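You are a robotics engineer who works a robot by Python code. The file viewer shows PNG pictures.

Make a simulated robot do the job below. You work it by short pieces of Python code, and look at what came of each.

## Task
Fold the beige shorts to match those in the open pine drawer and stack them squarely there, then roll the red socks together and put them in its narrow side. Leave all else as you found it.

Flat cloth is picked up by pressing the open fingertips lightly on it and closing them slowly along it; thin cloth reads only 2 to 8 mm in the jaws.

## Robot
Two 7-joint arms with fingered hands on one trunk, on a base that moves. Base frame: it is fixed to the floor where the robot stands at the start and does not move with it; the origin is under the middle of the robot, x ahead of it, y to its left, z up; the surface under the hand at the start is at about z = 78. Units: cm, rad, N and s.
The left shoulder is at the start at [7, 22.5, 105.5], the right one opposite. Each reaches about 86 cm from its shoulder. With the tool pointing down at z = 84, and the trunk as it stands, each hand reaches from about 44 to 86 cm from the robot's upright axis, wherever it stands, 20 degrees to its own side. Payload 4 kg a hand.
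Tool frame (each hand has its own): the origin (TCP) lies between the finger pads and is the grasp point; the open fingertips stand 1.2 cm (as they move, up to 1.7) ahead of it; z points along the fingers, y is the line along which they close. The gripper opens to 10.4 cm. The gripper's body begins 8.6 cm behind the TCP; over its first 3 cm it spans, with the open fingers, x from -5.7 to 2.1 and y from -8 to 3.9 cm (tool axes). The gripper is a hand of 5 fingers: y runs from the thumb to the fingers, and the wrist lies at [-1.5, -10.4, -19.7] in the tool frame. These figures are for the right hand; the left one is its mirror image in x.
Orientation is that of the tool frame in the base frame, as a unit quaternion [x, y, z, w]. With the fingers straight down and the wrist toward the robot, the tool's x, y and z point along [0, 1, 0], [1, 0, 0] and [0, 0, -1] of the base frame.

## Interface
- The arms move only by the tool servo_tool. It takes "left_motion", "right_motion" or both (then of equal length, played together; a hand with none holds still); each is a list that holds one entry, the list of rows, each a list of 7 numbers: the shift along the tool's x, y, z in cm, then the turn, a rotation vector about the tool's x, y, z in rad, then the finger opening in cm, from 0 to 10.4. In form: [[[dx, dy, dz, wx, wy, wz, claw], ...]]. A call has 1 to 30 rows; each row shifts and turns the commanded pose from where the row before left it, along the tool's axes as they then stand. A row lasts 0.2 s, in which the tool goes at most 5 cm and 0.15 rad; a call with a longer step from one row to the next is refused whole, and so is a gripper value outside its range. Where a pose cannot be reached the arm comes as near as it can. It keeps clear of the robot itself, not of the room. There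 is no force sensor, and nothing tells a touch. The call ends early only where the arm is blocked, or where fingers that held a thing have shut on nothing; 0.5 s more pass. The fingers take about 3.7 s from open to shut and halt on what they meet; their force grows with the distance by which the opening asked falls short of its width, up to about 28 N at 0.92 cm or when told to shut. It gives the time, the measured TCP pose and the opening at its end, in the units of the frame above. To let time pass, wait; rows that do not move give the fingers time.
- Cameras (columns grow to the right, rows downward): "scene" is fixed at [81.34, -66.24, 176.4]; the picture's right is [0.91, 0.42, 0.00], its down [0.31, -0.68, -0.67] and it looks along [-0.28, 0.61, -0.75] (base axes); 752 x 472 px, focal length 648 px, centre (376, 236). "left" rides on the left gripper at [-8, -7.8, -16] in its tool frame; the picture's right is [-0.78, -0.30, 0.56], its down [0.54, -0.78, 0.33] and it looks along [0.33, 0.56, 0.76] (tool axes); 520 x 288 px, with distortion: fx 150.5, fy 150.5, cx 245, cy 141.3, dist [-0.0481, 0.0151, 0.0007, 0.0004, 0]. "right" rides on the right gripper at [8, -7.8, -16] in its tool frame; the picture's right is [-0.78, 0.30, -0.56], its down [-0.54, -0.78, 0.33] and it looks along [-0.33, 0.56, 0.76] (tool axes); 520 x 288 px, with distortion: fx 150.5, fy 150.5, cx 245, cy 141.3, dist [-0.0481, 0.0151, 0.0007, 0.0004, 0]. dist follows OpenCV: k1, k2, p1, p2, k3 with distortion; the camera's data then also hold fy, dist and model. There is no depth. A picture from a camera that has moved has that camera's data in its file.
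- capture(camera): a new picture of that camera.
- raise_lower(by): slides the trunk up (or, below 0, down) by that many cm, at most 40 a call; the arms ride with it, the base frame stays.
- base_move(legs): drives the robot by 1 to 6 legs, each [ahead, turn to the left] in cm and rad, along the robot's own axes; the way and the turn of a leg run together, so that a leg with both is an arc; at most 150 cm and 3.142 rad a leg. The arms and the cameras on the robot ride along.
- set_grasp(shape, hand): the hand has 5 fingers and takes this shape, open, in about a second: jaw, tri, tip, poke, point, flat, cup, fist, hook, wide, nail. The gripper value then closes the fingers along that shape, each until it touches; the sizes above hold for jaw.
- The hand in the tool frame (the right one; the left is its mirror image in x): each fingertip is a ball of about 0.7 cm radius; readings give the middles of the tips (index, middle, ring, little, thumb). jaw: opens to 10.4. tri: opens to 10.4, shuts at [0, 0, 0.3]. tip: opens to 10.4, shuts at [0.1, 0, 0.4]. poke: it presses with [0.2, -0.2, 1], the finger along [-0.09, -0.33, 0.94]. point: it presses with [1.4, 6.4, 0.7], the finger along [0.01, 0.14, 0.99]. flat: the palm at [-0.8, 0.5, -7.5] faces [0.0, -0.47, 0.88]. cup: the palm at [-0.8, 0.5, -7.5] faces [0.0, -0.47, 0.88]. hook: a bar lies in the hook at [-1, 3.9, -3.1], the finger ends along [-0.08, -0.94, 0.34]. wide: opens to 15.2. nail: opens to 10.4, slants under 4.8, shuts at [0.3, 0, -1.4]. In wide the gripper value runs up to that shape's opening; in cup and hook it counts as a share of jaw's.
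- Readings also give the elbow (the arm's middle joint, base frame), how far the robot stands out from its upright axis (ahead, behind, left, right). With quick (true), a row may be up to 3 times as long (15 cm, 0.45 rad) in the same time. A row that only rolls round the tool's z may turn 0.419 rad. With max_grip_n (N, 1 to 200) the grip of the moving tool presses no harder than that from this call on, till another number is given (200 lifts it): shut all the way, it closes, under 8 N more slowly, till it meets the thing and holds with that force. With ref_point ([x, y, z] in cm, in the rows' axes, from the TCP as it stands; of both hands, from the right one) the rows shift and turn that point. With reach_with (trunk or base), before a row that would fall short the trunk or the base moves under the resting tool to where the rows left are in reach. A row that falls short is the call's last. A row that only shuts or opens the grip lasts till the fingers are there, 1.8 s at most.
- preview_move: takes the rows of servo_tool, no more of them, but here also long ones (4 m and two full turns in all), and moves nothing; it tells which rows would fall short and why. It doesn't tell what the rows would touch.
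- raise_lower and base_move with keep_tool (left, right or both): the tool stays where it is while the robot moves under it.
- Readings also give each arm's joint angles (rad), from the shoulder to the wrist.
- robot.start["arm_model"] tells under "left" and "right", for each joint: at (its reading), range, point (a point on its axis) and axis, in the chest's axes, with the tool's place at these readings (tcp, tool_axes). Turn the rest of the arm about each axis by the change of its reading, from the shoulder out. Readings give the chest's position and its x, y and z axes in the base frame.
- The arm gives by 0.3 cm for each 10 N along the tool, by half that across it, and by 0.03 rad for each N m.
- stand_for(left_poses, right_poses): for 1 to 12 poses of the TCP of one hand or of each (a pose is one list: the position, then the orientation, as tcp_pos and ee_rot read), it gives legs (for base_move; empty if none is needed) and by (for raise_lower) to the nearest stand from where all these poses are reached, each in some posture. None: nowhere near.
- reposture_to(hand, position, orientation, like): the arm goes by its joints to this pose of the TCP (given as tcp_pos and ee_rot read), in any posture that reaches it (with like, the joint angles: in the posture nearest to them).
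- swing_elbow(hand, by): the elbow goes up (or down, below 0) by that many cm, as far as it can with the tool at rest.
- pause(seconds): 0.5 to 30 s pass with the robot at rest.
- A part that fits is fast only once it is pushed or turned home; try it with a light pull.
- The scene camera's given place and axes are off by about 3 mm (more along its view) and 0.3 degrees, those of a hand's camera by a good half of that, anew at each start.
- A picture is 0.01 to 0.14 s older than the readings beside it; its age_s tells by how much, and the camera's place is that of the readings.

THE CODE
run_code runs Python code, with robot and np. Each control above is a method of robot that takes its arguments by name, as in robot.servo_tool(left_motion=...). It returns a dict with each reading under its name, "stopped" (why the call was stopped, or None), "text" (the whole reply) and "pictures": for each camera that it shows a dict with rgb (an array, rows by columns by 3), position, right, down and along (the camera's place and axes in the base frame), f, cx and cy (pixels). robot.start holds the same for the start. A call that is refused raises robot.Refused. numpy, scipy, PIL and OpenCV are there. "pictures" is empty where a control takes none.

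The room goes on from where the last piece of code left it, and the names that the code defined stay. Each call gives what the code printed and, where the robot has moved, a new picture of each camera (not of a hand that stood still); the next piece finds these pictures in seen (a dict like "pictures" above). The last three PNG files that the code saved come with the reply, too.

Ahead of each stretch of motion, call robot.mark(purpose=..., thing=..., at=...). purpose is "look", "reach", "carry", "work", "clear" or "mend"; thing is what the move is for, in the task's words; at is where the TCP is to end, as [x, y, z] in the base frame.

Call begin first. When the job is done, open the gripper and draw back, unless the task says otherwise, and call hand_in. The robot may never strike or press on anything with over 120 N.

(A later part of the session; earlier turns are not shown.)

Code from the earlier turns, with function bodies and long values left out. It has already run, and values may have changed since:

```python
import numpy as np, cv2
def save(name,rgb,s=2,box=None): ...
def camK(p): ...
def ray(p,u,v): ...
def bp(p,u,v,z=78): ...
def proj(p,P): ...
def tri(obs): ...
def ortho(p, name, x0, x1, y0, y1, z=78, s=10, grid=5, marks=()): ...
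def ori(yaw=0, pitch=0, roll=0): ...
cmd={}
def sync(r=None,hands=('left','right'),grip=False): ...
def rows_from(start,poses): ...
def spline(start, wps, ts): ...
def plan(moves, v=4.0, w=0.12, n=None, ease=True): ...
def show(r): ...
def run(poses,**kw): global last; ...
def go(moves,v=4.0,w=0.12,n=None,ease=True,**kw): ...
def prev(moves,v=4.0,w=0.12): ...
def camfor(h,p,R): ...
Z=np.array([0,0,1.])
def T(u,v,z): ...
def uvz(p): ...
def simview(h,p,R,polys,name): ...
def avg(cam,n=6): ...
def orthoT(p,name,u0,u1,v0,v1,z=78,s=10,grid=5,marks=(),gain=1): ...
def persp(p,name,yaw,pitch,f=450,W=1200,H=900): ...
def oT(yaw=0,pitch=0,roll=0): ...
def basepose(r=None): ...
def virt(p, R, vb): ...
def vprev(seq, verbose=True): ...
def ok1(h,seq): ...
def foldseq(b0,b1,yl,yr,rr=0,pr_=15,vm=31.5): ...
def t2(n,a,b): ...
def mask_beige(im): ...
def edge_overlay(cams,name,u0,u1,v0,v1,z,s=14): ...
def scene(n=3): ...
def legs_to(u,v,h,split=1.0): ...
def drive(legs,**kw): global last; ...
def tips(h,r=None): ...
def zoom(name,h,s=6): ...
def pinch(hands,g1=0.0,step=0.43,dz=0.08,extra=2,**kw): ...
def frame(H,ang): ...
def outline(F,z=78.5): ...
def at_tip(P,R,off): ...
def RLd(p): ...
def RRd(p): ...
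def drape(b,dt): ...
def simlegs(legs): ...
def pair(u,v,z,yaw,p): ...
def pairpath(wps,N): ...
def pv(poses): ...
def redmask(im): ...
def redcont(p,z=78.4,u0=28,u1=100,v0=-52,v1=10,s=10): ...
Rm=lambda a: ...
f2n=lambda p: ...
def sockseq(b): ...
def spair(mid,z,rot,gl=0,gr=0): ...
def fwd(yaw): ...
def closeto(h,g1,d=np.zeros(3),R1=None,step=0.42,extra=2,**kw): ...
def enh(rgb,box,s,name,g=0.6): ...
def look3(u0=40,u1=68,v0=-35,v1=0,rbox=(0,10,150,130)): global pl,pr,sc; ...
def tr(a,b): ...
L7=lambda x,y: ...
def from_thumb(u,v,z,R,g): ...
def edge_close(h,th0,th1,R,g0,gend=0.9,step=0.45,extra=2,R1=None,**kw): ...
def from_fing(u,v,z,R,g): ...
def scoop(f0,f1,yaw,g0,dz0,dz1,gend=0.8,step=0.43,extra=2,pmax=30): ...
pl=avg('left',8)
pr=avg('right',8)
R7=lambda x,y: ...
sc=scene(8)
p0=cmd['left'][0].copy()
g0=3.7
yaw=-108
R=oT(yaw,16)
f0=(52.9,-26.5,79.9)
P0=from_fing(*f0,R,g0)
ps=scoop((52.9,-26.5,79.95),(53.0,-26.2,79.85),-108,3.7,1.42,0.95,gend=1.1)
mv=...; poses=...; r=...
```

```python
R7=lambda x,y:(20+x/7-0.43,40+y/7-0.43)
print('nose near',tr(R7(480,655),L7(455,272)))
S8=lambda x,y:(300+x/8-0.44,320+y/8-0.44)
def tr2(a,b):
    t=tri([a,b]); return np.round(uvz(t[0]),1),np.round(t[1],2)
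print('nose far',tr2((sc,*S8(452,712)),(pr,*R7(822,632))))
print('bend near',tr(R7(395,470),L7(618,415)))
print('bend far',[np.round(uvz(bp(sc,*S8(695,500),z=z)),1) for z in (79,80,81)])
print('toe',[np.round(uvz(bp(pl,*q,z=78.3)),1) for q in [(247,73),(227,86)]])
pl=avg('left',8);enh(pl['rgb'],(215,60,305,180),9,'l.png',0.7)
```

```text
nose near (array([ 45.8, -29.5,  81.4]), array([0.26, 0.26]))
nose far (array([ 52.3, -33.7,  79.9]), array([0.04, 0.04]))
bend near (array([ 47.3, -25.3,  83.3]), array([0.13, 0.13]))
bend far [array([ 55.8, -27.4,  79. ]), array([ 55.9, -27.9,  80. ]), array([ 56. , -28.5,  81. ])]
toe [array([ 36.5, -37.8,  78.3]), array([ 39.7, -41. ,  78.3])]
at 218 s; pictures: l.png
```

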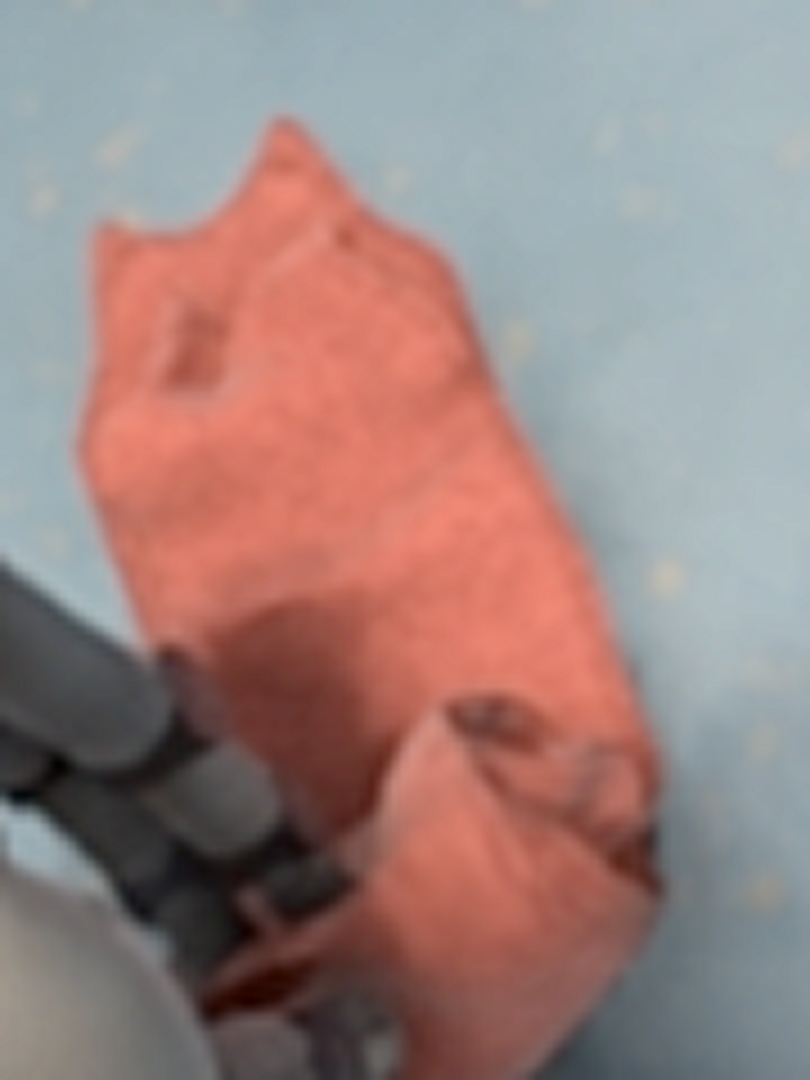

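```python
robot.mark(purpose='work',thing='red socks (roll: fourth turn)',at=list(map(float,T(46.6,-33.0,81.6))))
mv={'left':[(T(50.3,-29.1,83.9),oT(-130,-47),0),(T(48.8,-30.8,82.4),oT(-136,-50),0),(T(46.6,-33.0,81.6),oT(-141,-50),0)]}
poses,rows=plan(mv,v=1.2,w=0.11)
if pv(poses): r=run(poses)
print(np.round(tips('left'),2))
look3(34,64,-44,-12,rbox=(20,40,170,180))
enh(sc['rgb'],(280,330,410,440),8,'s_o.png',0.55)
```

```text
every row is in reach
t 220.9 stopped None
left [ 51.76 -23.91  81.6 ] err [-0.09 -0.    0.  ] rot 0.002 grip 0.48 q [ 1.28  0.18 -1.79  1.87  1.09 -1.59 -0.56] elbow [49.9, -0.8, 108.1]
right [ 56.63 -42.32 101.92] err [-0.08  0.01 -0.08] rot 0.004 grip 5.5 q [ 1.29  1.03 -1.15  2.45  0.99 -1.43  1.05] elbow [40.0, -77.6, 113.7]
base [12.86, -29.21, 0.044] chest [12.77, -28.94, 117.95]
[[ 45.96 -32.68  80.52]
 [ 46.88 -34.07  80.62]
 [ 48.09 -35.37  81.26]
 [ 48.27 -37.09  81.99]
 [ 46.99 -32.38  82.18]]
at 222 s; pictures: scene, left, l.png, r.png, s_o.png
```

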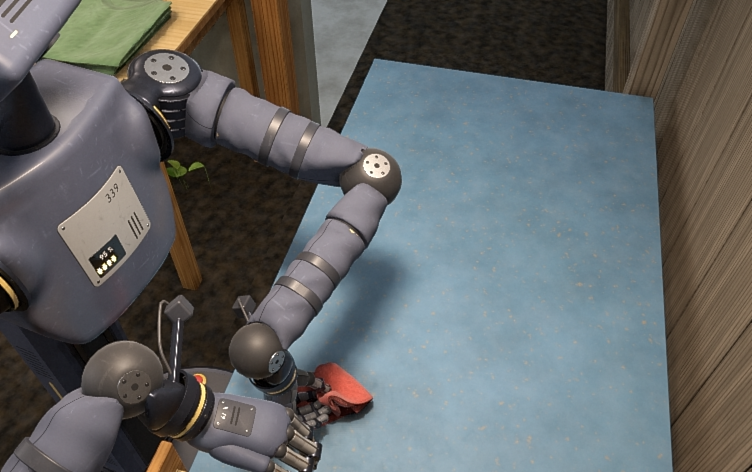

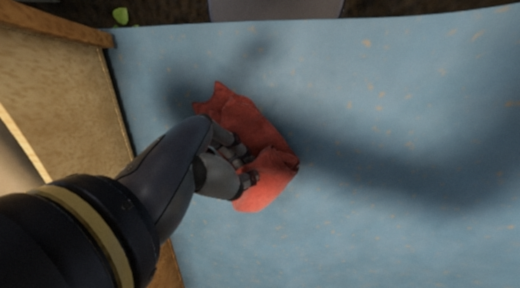

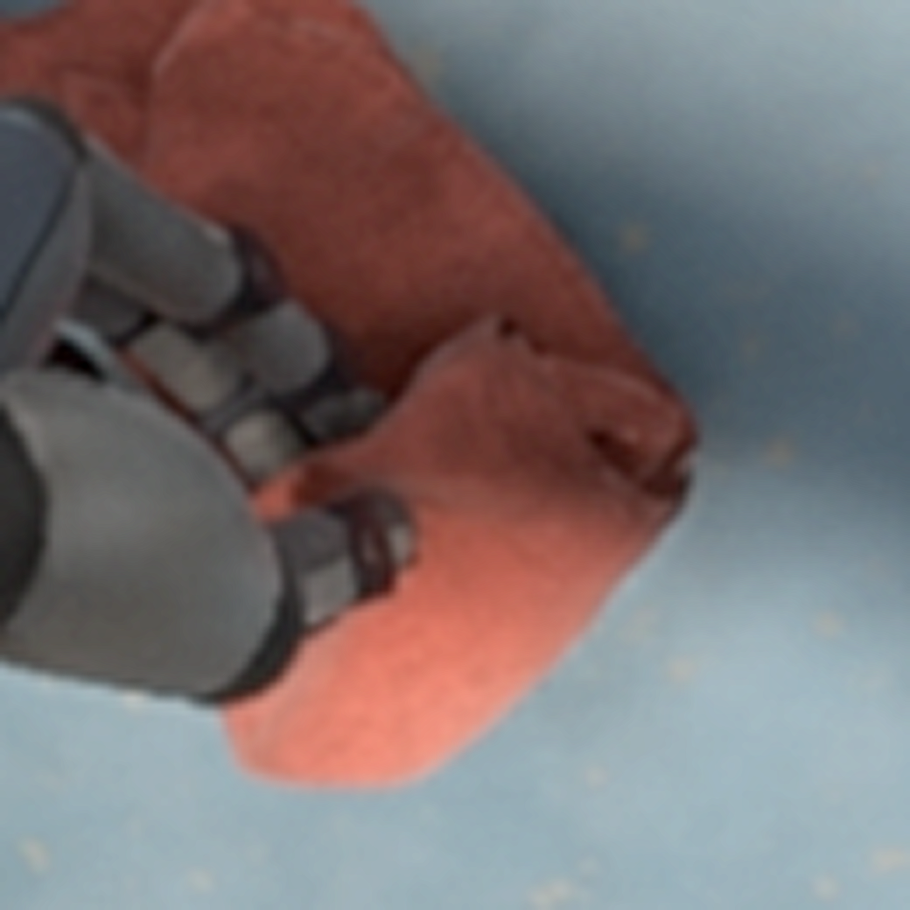

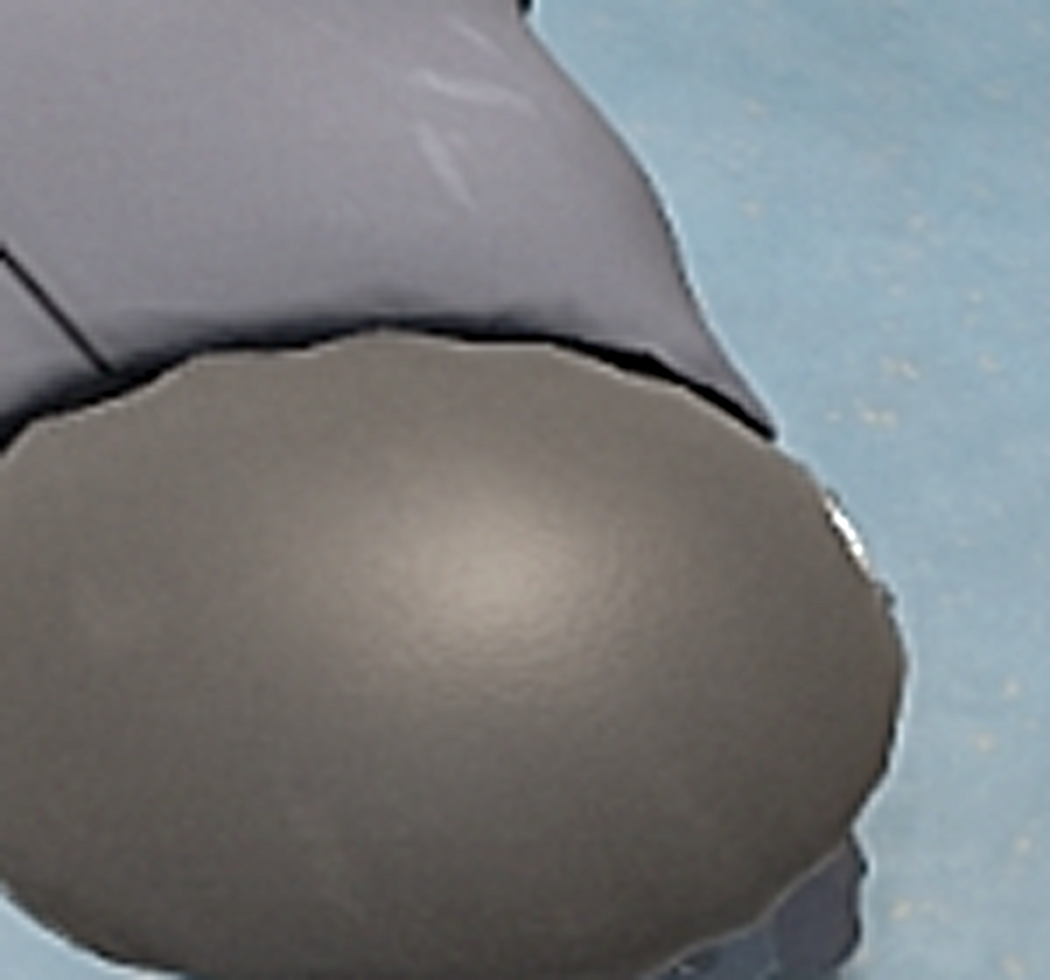

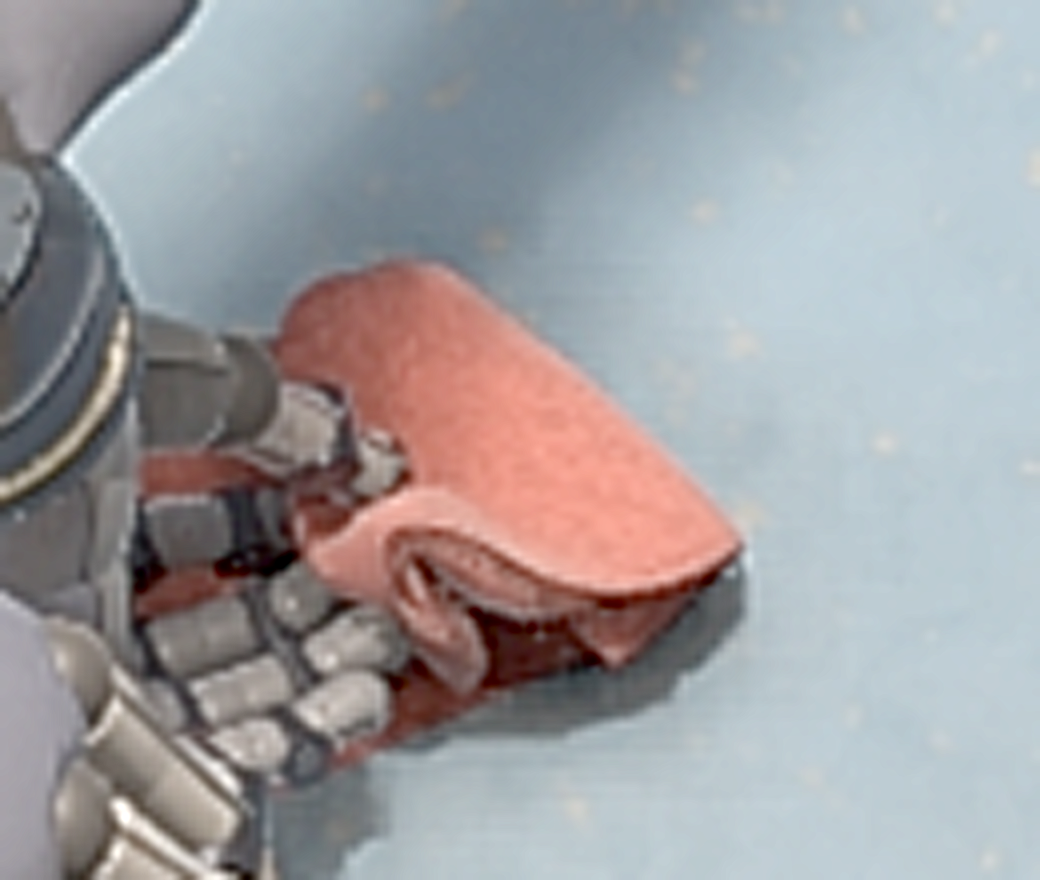

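```python
def thumb_push(yaw0,yaw1,head,pit0,D,dzt,g_now,zf=79.8):
    fw=np.array([np.cos(np.radians(head)),np.sin(np.radians(head)),0])
    p0,R0_,_=cmd['left']
    thm=uvz(p0+R0_.apply([-0.05,-(g_now/2+0.8),0.31]))
    sched=[(1.1,0.06,0.0),(1.7,0.18,0.03),(2.3,0.32,0.09),(2.9,0.46,0.18),(3.5,0.6,0.33),(4.0,0.74,0.53),(4.5,0.86,0.74),(4.8,0.95,0.91),(5.0,1.0,1.0)]
    ps=[]
    for g,a,s in sched:
        R=oT(yaw0+(yaw1-yaw0)*s,pit0+(2-pit0)*a);t=thm+fw*D*s+np.array([0,0,-0.1+dzt*s])
        ps.append((from_thumb(*t,R,g),R,g))
    print(thm,[tuple(np.round(uvz(p[0]+p[1].apply([0,p[2]/2+0.69,0.42])),1)) for p in ps])
    return ps
ps=thumb_push(-141,-141,-141,-50,2.8,-0.3,0.5)
robot.mark(purpose='work',thing='red socks (roll on with the thumb)',at=list(map(float,ps[-1][0])))
if pv({'left':ps}): r=run({'left':ps})
print(np.round(tips('left'),2))
look3(32,62,-46,-14,rbox=(20,40,170,180))
enh(sc['rgb'],(270,330,400,440),8,'s_o.png',0.55); enh(pl['rgb'],(200,120,340,270),6,'l.png',0.7)
```

```text
[ 47.28 -32.39  82.21] [(np.float64(46.0), np.float64(-33.5), np.float64(80.1)), (np.float64(45.4), np.float64(-34.0), np.float64(79.9)), (np.float64(44.7), np.float64(-34.5), np.float64(79.9)), (np.float64(43.9), np.float64(-35.2), np.float64(80.0)), (np.float64(42.9), np.float64(-36.0), np.float64(80.3)), (np.float64(42.0), np.float64(-36.7), np.float64(80.7)), (np.float64(41.1), np.float64(-37.5), np.float64(81.2)), (np.float64(40.4), np.float64(-38.0), np.float64(81.7)), (np.float64(40.1), np.float64(-38.3), np.float64(81.9))]
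every row is in reach
t 224.4 stopped None
left [ 48.51 -27.78  82.27] err [0.01 0.07 0.04] rot 0.002 grip 4.9 q [ 1.04  0.47 -1.43  1.76  1.71 -1.24 -1.17] elbow [44.5, 8.2, 102.99]
right [ 56.64 -42.31 101.91] err [-0.07  0.02 -0.09] rot 0.004 grip 5.5 q [ 1.29  1.03 -1.15  2.45  0.99 -1.43  1.05] elbow [40.0, -77.6, 113.7]
base [12.86, -29.21, 0.044] chest [12.78, -28.93, 117.95]
[[ 39.74 -37.72  81.96]
 [ 40.75 -39.12  81.98]
 [ 41.93 -40.34  82.39]
 [ 42.67 -41.69  83.65]
 [ 45.16 -34.17  81.76]]
at 225 s; pictures: scene, left, r.png, s_o.png, l.png
```

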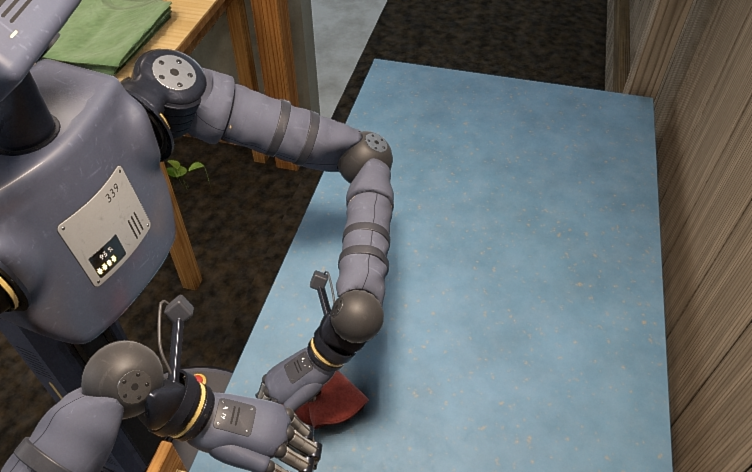

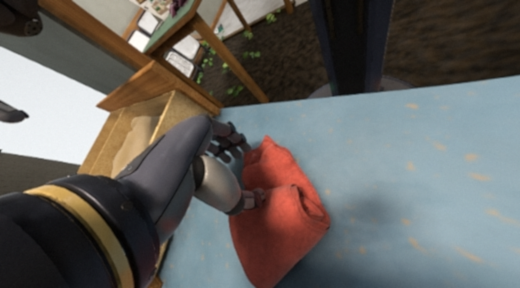

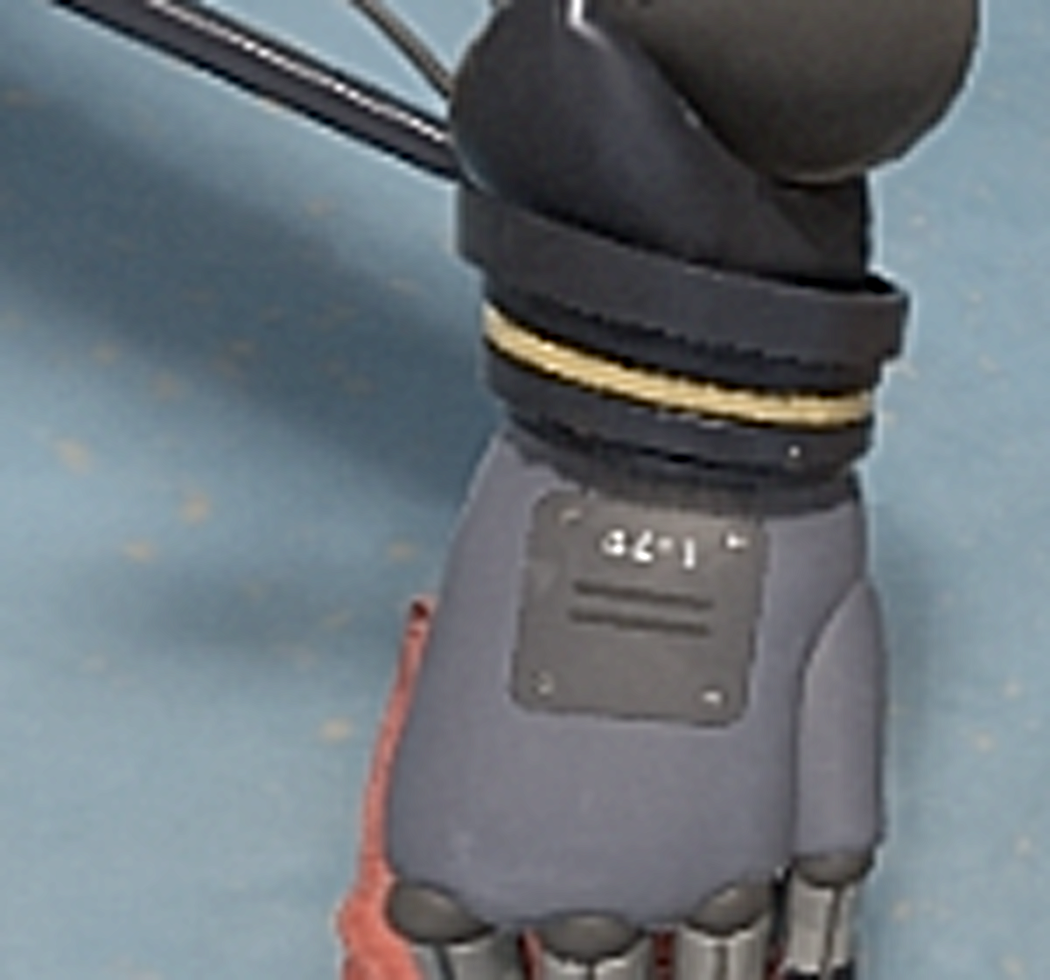

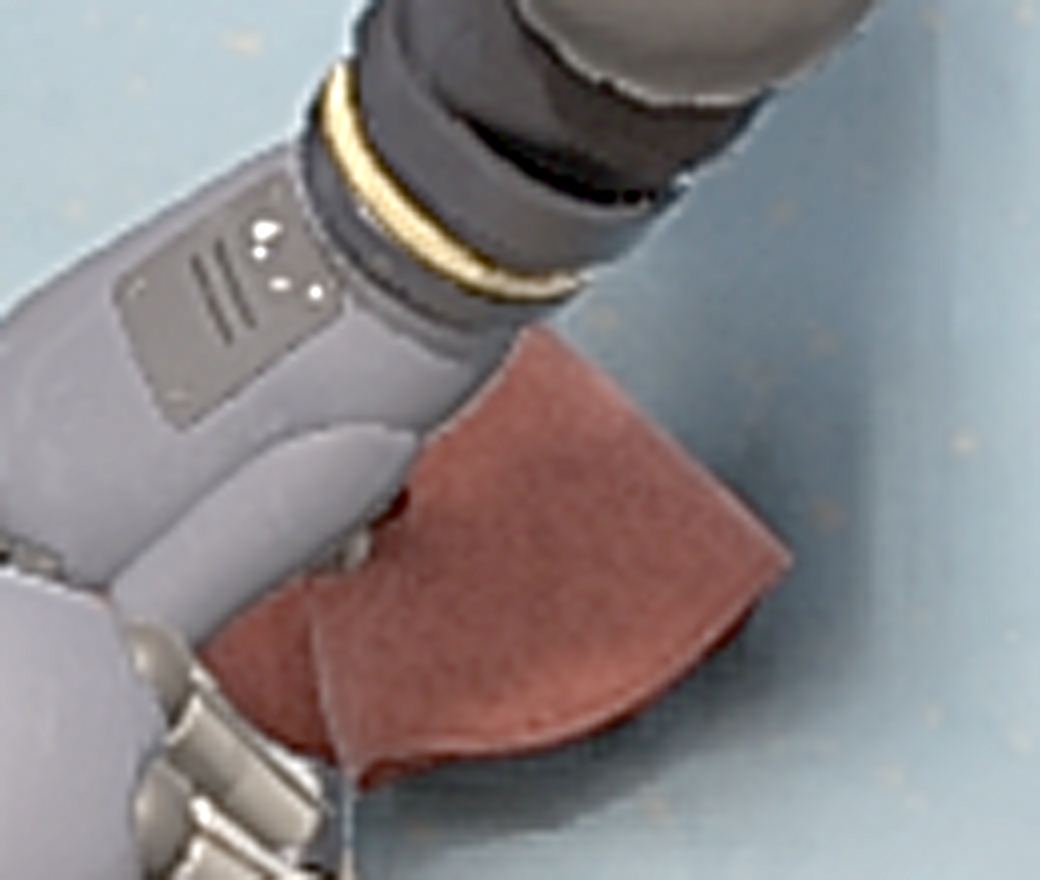

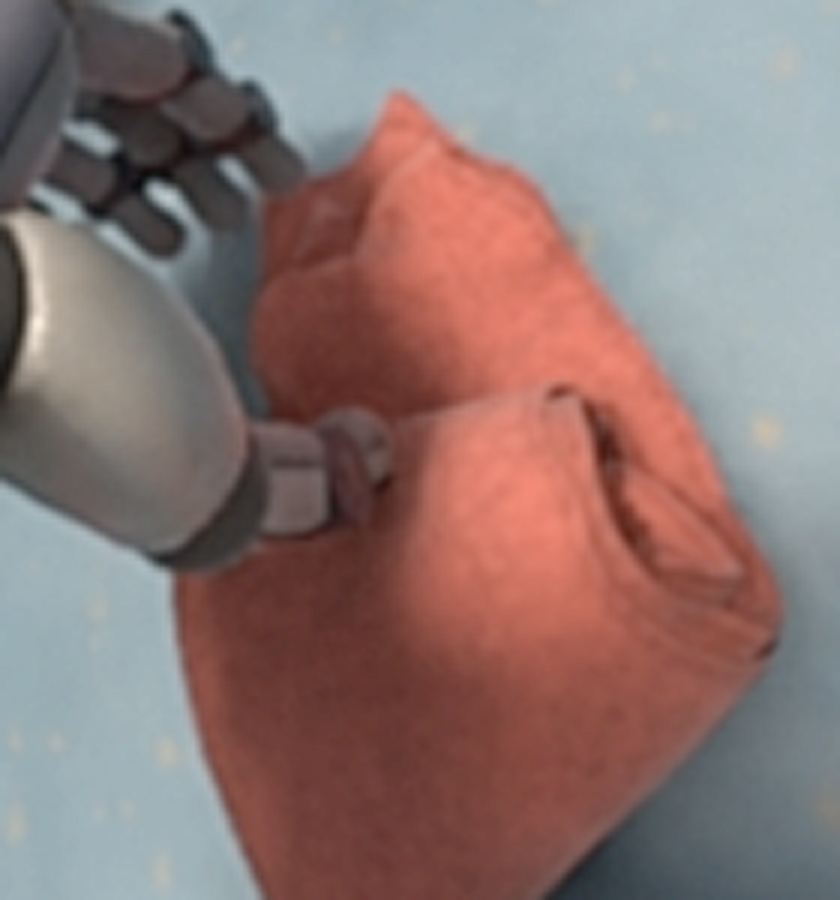

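```python
p0=cmd['left'][0].copy()
robot.mark(purpose='reach',thing='red socks (roll: last turn)',at=list(map(float,T(50.3,-28.5,86))))
mv={'left':[(p0+2.5*Z+0.2*fwd(-141),oT(-140,5),5.0),(T(46,-32.8,86.6),oT(-136,10),4.8),(T(50.3,-28.3,86.2),oT(-131,16),4.6)]}
poses,rows=plan(mv,v=2.2,w=0.13)
if pv(poses): r=run(poses)
print(np.round(tips('left'),2))
look3(30,60,-46,-18,rbox=(30,80,170,220))
```

```text
every row is in reach
t 226.8 stopped None
left [ 54.57 -18.56  86.12] err [-0.06  0.05 -0.08] rot 0.004 grip 4.68 q [ 1.01  0.7  -1.24  1.59  2.07 -1.34 -1.45] elbow [40.6, 14.6, 104.3]
right [ 56.64 -42.32 101.9 ] err [-0.07  0.01 -0.1 ] rot 0.004 grip 5.5 q [ 1.29  1.03 -1.15  2.45  0.99 -1.43  1.05] elbow [40.0, -77.6, 113.7]
base [12.85, -29.21, 0.044] chest [12.78, -28.94, 117.95]
[[ 47.84 -30.04  86.59]
 [ 49.15 -31.16  86.56]
 [ 50.41 -32.25  86.89]
 [ 51.61 -33.27  88.17]
 [ 52.21 -25.98  84.94]]
at 227 s; pictures: scene, left, l.png, r.png, s_o.png
```

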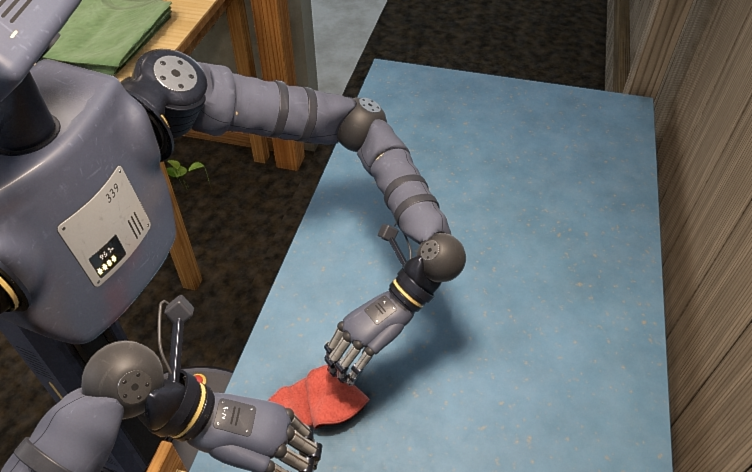

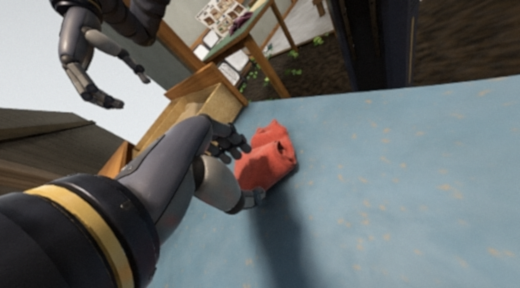

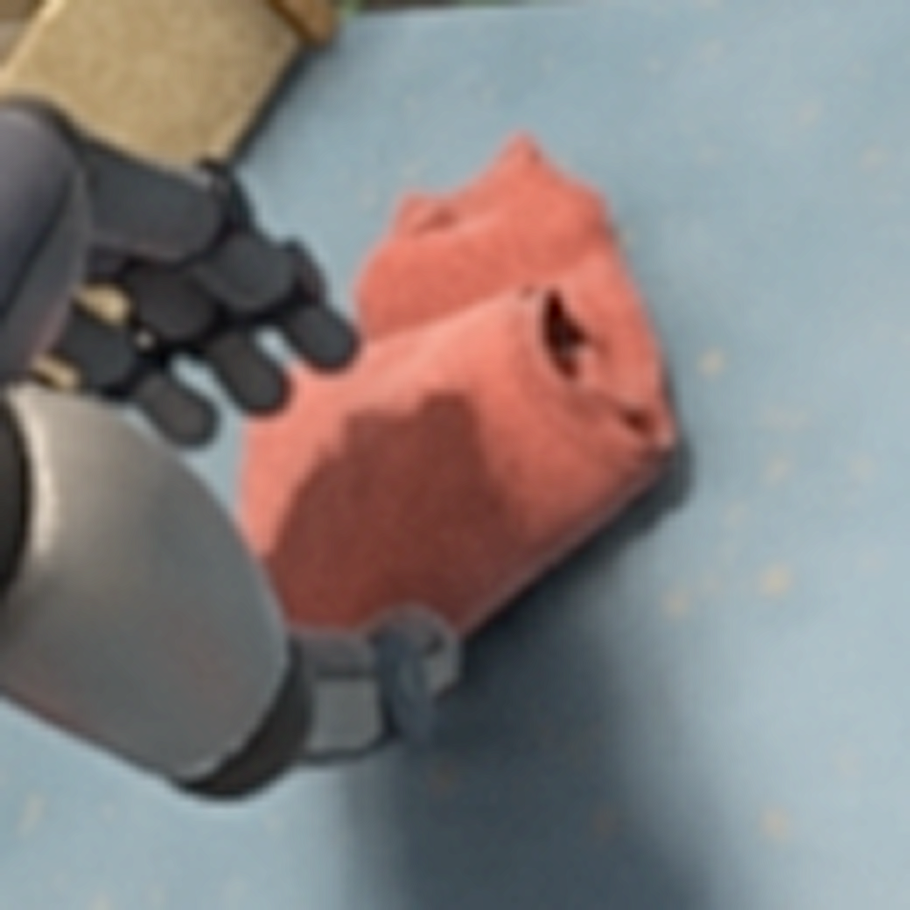

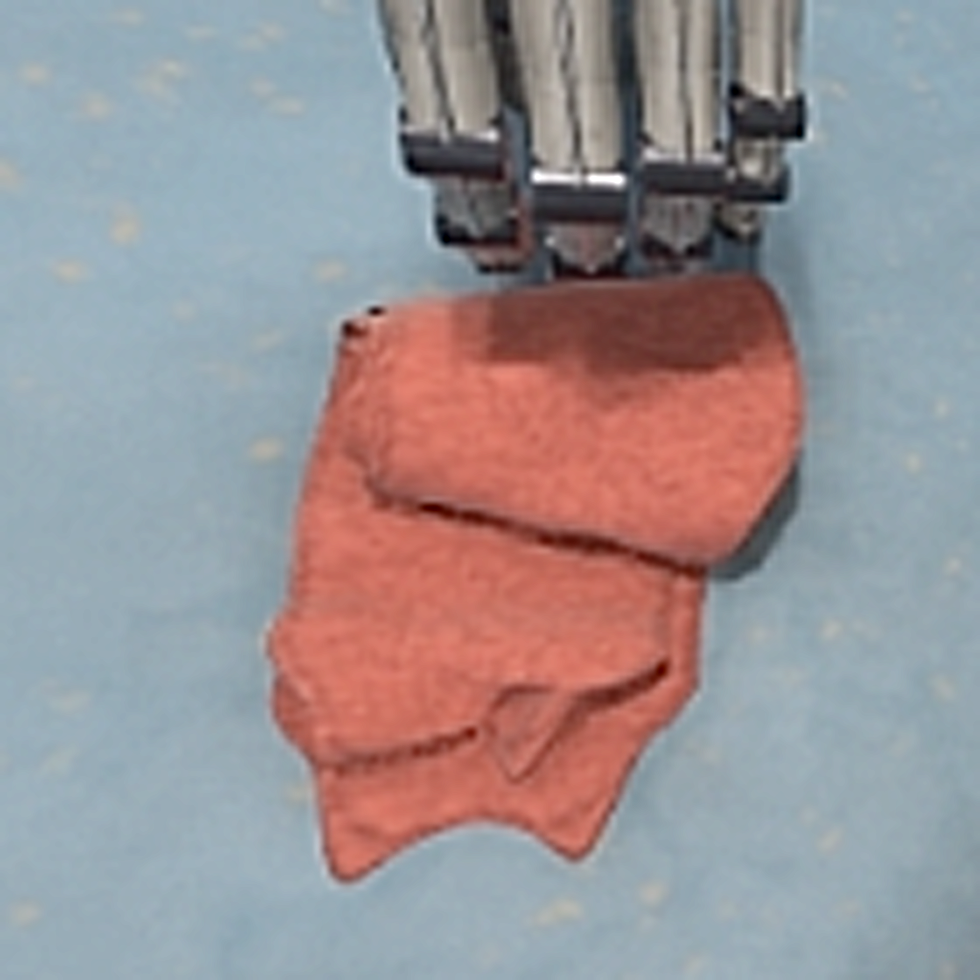

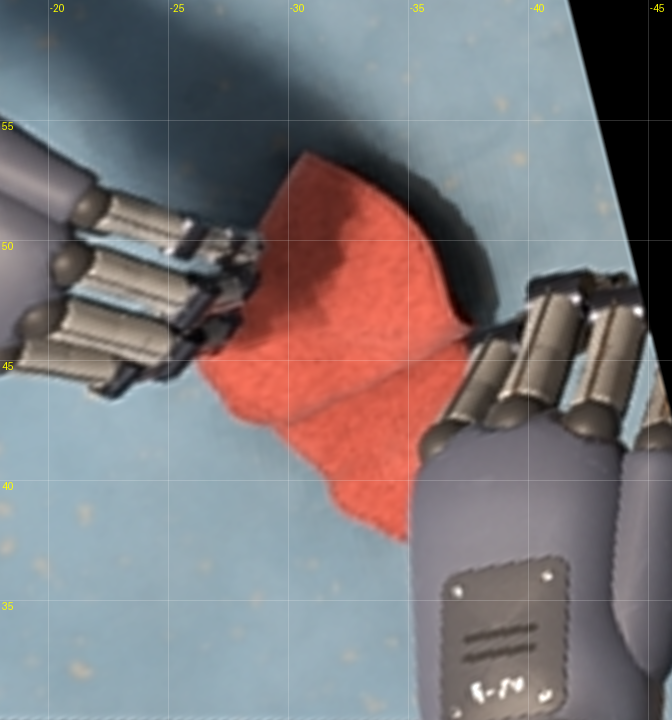

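```python
R7=lambda x,y:(30+x/7-0.43,80+y/7-0.43)
print('nose near',tr(R7(375,490),L7(530,292)),'bend near',tr(R7(350,325),L7(675,440)))
print('bend far',tr2((pr,*R7(765,280)),(sc,369,400)),'nose far',tr2((pr,*R7(725,560)),(sc,314,427)))
g0=4.1;yaw=-126;R=oT(yaw,20)
f0=(47.5,-31.9,80.35)
P0=from_fing(*f0,R,g0)
print(np.round(uvz(P0+R.apply([-0.05,-(g0/2+0.8),0.31])),2))
poses,rows=plan({'left':[(P0+3.0*Z-0.6*fwd(yaw),oT(-127,19),g0),(P0,R,g0)]},v=2,w=0.11)
ps=scoop(f0,(47.7,-31.7,80.2),yaw,g0,1.85,1.2,gend=1.5)
# preview the whole turn
sv=cmd['left']
cmd['left']=list(ps[-1])
p2,_=plan({'left':[(T(47.9,-31.2,83.2),oT(-131,8),0),(T(44.6,-34.2,85.3),oT(-142,-22),0),(T(44.4,-34.4,84.4),oT(-147,-46),0),(T(40.3,-37.6,82),oT(-157,-48),0)]},v=3,w=0.14)
cmd['left']=sv
print(len(p2['left']),pv({'left':[poses['left'][-1],ps[-1]]+p2['left']}))
```

```text
nose near (array([ 43. , -31.3,  80.8]), array([0.04, 0.04])) bend near (array([ 45.7, -26.7,  79.8]), array([0.34, 0.34]))
bend far (array([ 54.1, -32.3,  81. ]), array([0.04, 0.04])) nose far (array([ 46.7, -38.2,  80. ]), array([0.13, 0.13]))
[ 50.57 -27.6   78.52]
every row is in reach
13 True
at 227 s; pictures: scene
```

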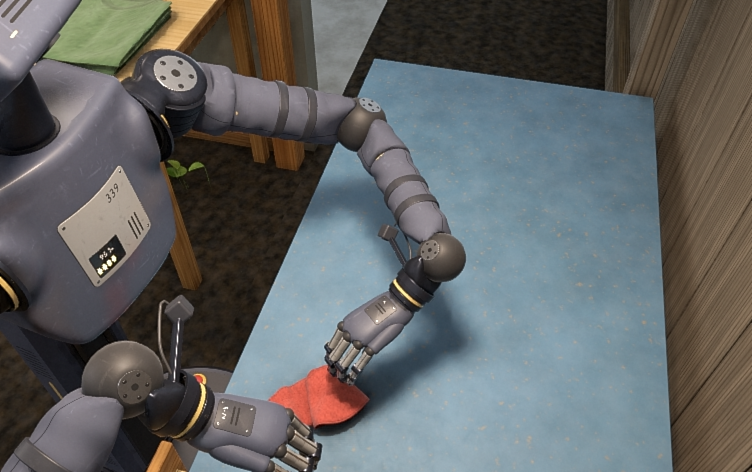

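```python
g0=4.1;yaw=-125;R=oT(yaw,20)
f0=(47.8,-32.3,80.4)
P0=from_fing(*f0,R,g0)
robot.mark(purpose='reach',thing='red socks (roll: last turn)',at=list(map(float,P0)))
r=go({'left':[(P0+3.0*Z-0.6*fwd(yaw),oT(-127,19),g0),(P0,R,g0)]},v=2,w=0.11)
t=tips('left');print(np.round(t,2))
zf=max(80.1,min(t[0,2],t[1,2])-0.22)
dz0=min(t[0,2],t[1,2])-78.8
robot.mark(purpose='work',thing='red socks (roll: last turn)',at=list(map(float,T(44.8,-34.2,85.2))))
ps=scoop((f0[0],f0[1],zf),(47.95,-32.1,zf-0.15),yaw,g0,dz0,min(dz0,1.2),gend=1.5,extra=3)
r=run({'left':ps},max_grip_n=14)
print(np.round(tips('left'),2),r['left_grip_width'])
if r['left_grip_width']>0.4:
    mv={'left':[(T(47.9,-31.6,83.2),oT(-131,8),0),(T(44.9,-34.2,85.2),oT(-141,-24),0)]}
    poses,rows=plan(mv,v=1.4,w=0.12)
    if pv(poses): r=run(poses)
print(np.round(tips('left'),2))
look3(30,60,-46,-18,rbox=(30,80,170,220))
enh(sc['rgb'],(260,330,390,440),8,'s_o.png',0.55)
```

```text
t 228.0 stopped None
left [ 54.07 -20.45  80.16] err [0.04 0.08 0.32] rot 0.006 grip 4.15 q [ 0.86  0.67 -1.23  1.52  2.05 -1.21 -1.52] elbow [38.9, 13.7, 100.8]
right [ 56.54 -42.27 101.97] err [-0.17  0.06 -0.03] rot 0.005 grip 5.5 q [ 1.29  1.03 -1.15  2.45  0.99 -1.43  1.05] elbow [40.0, -77.6, 113.7]
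base [12.86, -29.21, 0.044] chest [12.66, -28.9, 117.97]
[[ 47.33 -31.91  80.78]
 [ 48.68 -32.9   80.81]
 [ 50.16 -33.66  81.14]
 [ 51.51 -34.38  82.38]
 [ 50.75 -28.01  78.96]]
t 230.8 stopped None
left [ 53.62 -21.39  80.34] err [-0.01  0.05  0.2 ] rot 0.006 grip 1.8 q [ 0.83  0.65 -1.22  1.48  2.14 -1.23 -1.6 ] elbow [38.6, 13.3, 100.0]
right [ 56.6  -42.3  101.93] err [-0.11  0.03 -0.07] rot 0.004 grip 5.5 q [ 1.3   1.03 -1.15  2.45  0.99 -1.43  1.05] elbow [40.0, -77.6, 113.7]
base [12.86, -29.21, 0.044] chest [12.73, -28.92, 117.91]
[[ 47.3  -31.85  80.69]
 [ 48.79 -32.84  80.72]
 [ 50.45 -33.3   80.86]
 [ 51.86 -33.84  82.02]
 [ 49.18 -30.16  79.82]] 1.8
every row is in reach
t 233.1 stopped None
left [ 50.4  -25.39  85.17] err [-0.    0.01 -0.03] rot 0.005 grip 1.25 q [ 1.27  0.38 -1.58  1.92  1.43 -1.4  -0.8 ] elbow [48.2, 5.5, 108.6]
right [ 56.64 -42.32 101.92] err [-0.07  0.01 -0.08] rot 0.005 grip 5.5 q [ 1.3   1.03 -1.15  2.45  0.99 -1.43  1.05] elbow [40.0, -77.6, 113.7]
base [12.86, -29.21, 0.044] chest [12.78, -28.95, 117.92]
[[ 43.79 -34.51  84.22]
 [ 44.8  -35.76  84.28]
 [ 45.95 -36.82  84.76]
 [ 46.43 -38.49  85.82]
 [ 45.55 -33.42  85.44]]
at 234 s; pictures: scene, left, l.png, r.png, s_o.png
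```

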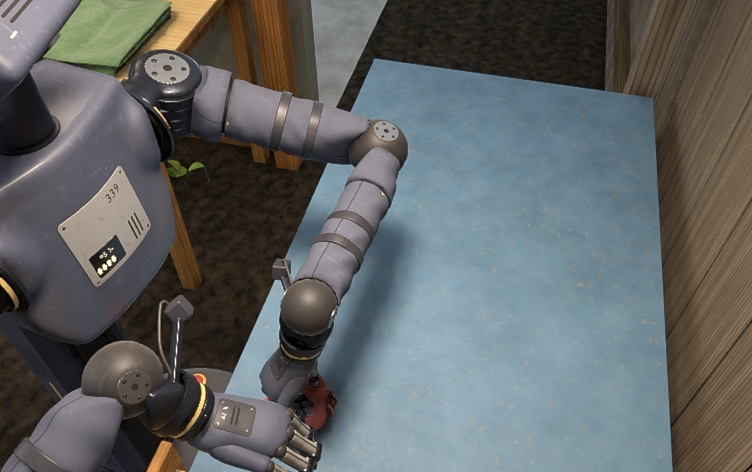

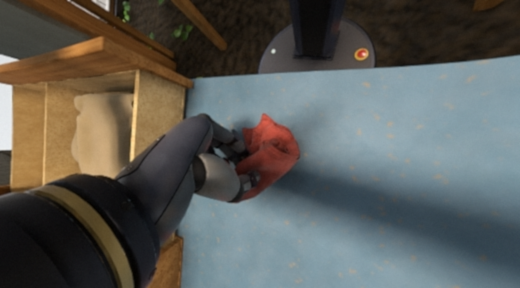

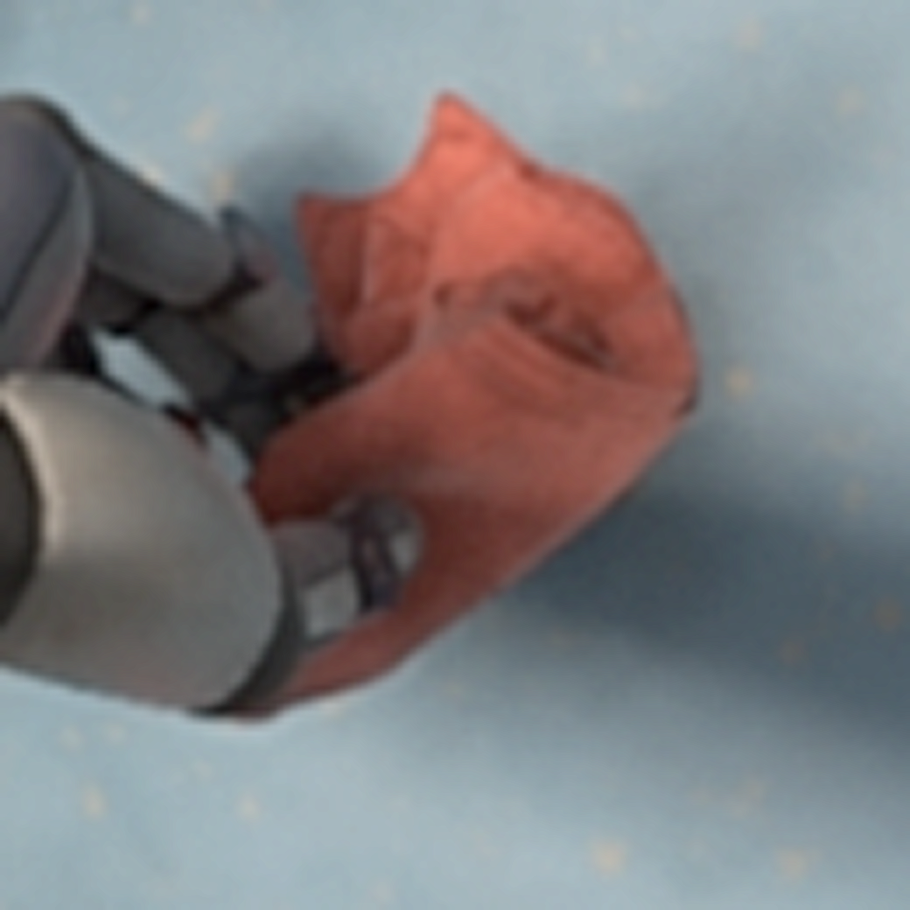

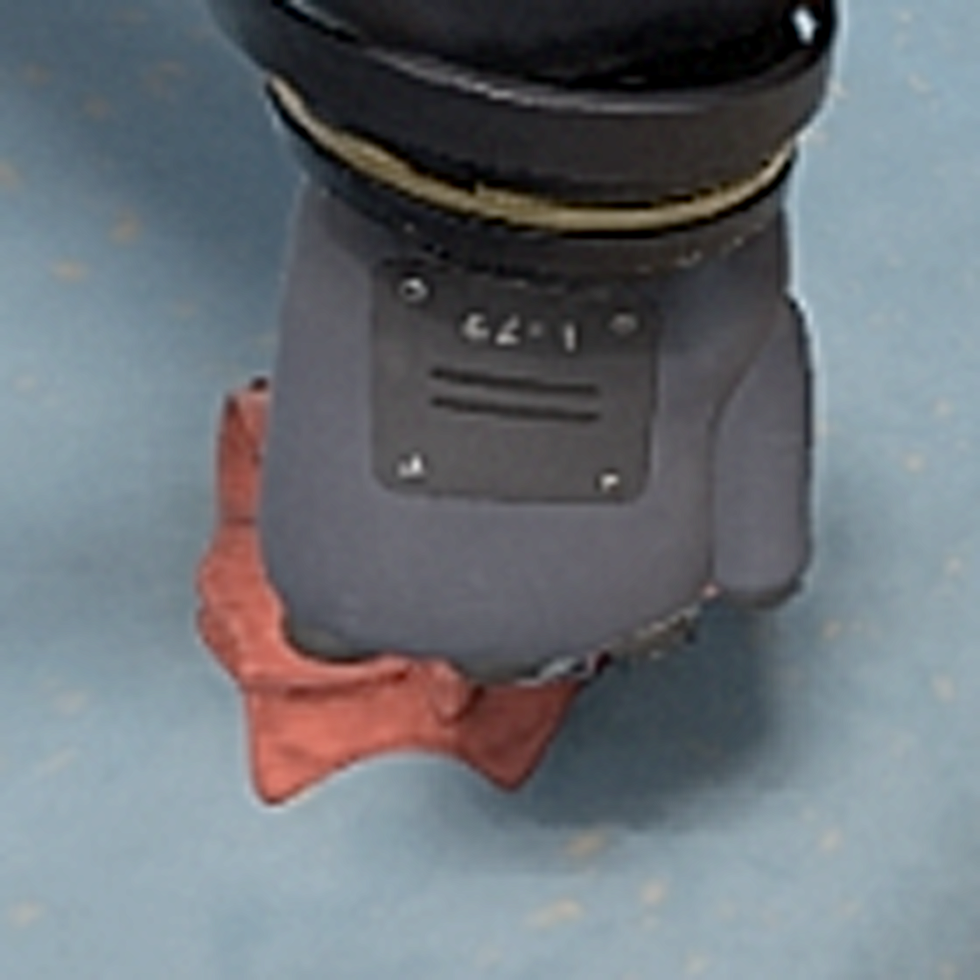

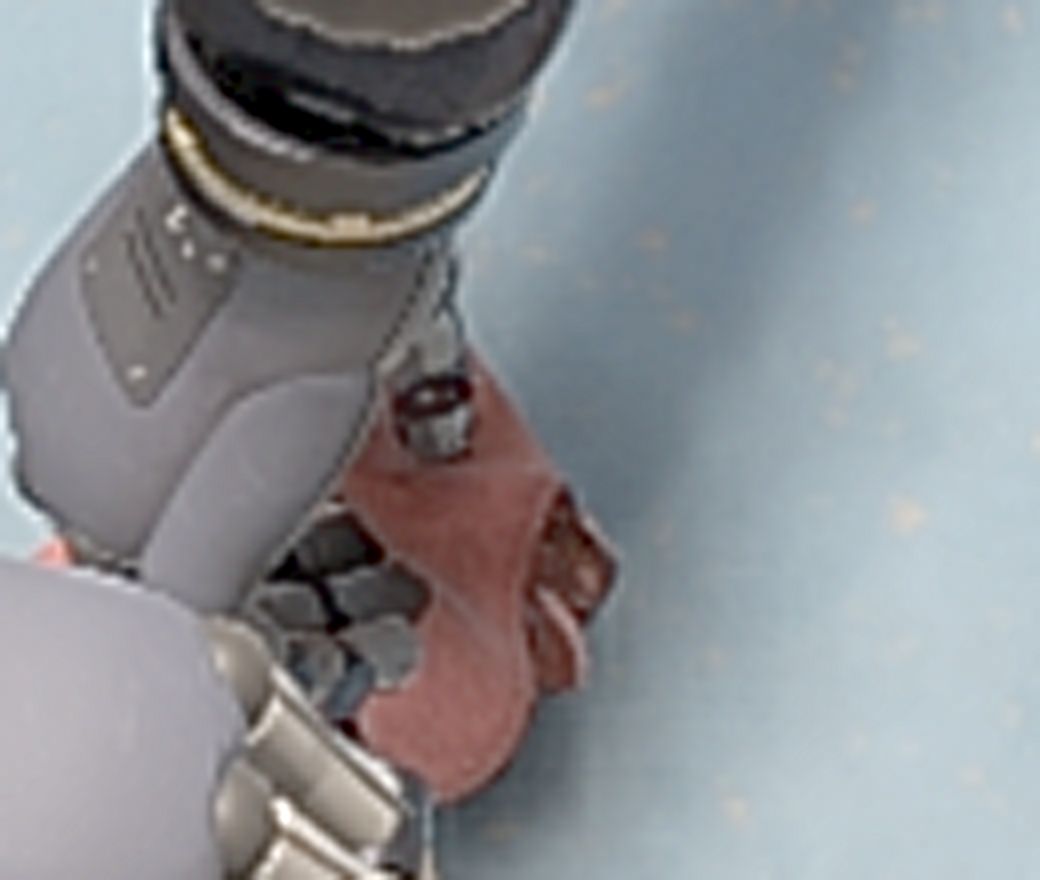

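```python
print('horns',[np.round(uvz(bp(pr,*R7(*q),z=78.3)),1) for q in [(275,803),(515,792),(400,755),(200,590)]])
print('horns L',[np.round(uvz(bp(pl,*L7(*q),z=78.3)),1) for q in [(447,92),(302,198),(385,190),(625,210)]])
print('nose near by z',[np.round(uvz(bp(pl,*L7(440,295),z=z)),1) for z in (79.5,80.5,81.5,82.5)])
S8=lambda x,y:(260+x/8-0.44,330+y/8-0.44)
print('nose far by z',[np.round(uvz(bp(sc,*S8(445,800),z=z)),1) for z in (79.5,80.5,81.5,82.5)])
print('bend near',tr(R7(235,392),L7(692,400)))
print('bend far',[np.round(uvz(bp(sc,*S8(618,565),z=z)),1) for z in (79.5,80.5,81.5,82.5)])
```

```text
horns [array([ 36.8, -35.3,  78.3]), array([ 39.5, -38.8,  78.3]), array([ 38.8, -36.2,  78.3]), array([ 39.5, -30.2,  78.3])]
horns L [array([ 36.6, -35. ,  78.3]), array([ 39.5, -38.5,  78.3]), array([ 39.1, -36.3,  78.3]), array([ 39.1, -30.5,  78.3])]
nose near by z [array([ 41.5, -34.3,  79.5]), array([ 41.4, -34. ,  80.5]), array([ 41.4, -33.7,  81.5]), array([ 41.3, -33.4,  82.5])]
nose far by z [array([ 46.9, -38.5,  79.5]), array([ 47.1, -39. ,  80.5]), array([ 47.3, -39.4,  81.5]), array([ 47.5, -39.8,  82.5])]
bend near (array([ 42.8, -28.4,  82.5]), array([0.03, 0.03]))
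bend far [array([ 48.8, -32.8,  79.5]), array([ 49. , -33.3,  80.5]), array([ 49.1, -33.8,  81.5]), array([ 49.3, -34.3,  82.5])]
at 234 s; pictures: none, as the robot has not moved
```

```python
robot.mark(purpose='work',thing='red socks (roll: last turn)',at=list(map(float,T(40.3,-36.0,82.0))))
mv={'left':[(T(44.5,-33.2,84.2),oT(-144,-47),0),(T(42.8,-34.3,82.8),oT(-148,-50),0),(T(40.3,-36.0,82.0),oT(-152,-50),0)]}
poses,rows=plan(mv,v=1.2,w=0.11)
if pv(poses): r=run(poses)
print(np.round(tips('left'),2))
look3(30,60,-46,-18,rbox=(30,80,170,220))
enh(sc['rgb'],(240,330,370,440),8,'s_o.png',0.55)
```

```text
every row is in reach
t 236.8 stopped None
left [ 46.21 -27.99  81.98] err [-0.    0.02 -0.02] rot 0.002 grip 1.06 q [ 1.28  0.04 -1.85  1.97  1.07 -1.62 -0.51] elbow [50.3, -5.4, 107.9]
right [ 56.64 -42.31 101.91] err [-0.07  0.02 -0.09] rot 0.005 grip 5.5 q [ 1.3   1.03 -1.15  2.45  0.99 -1.43  1.05] elbow [40.0, -77.6, 113.7]
base [12.86, -29.21, 0.044] chest [12.77, -28.94, 117.92]
[[ 39.48 -35.75  80.62]
 [ 40.31 -37.21  80.74]
 [ 41.26 -38.62  81.3 ]
 [ 40.93 -40.49  82.15]
 [ 40.82 -35.36  82.57]]
at 237 s; pictures: scene, left, l.png, r.png, s_o.png
```

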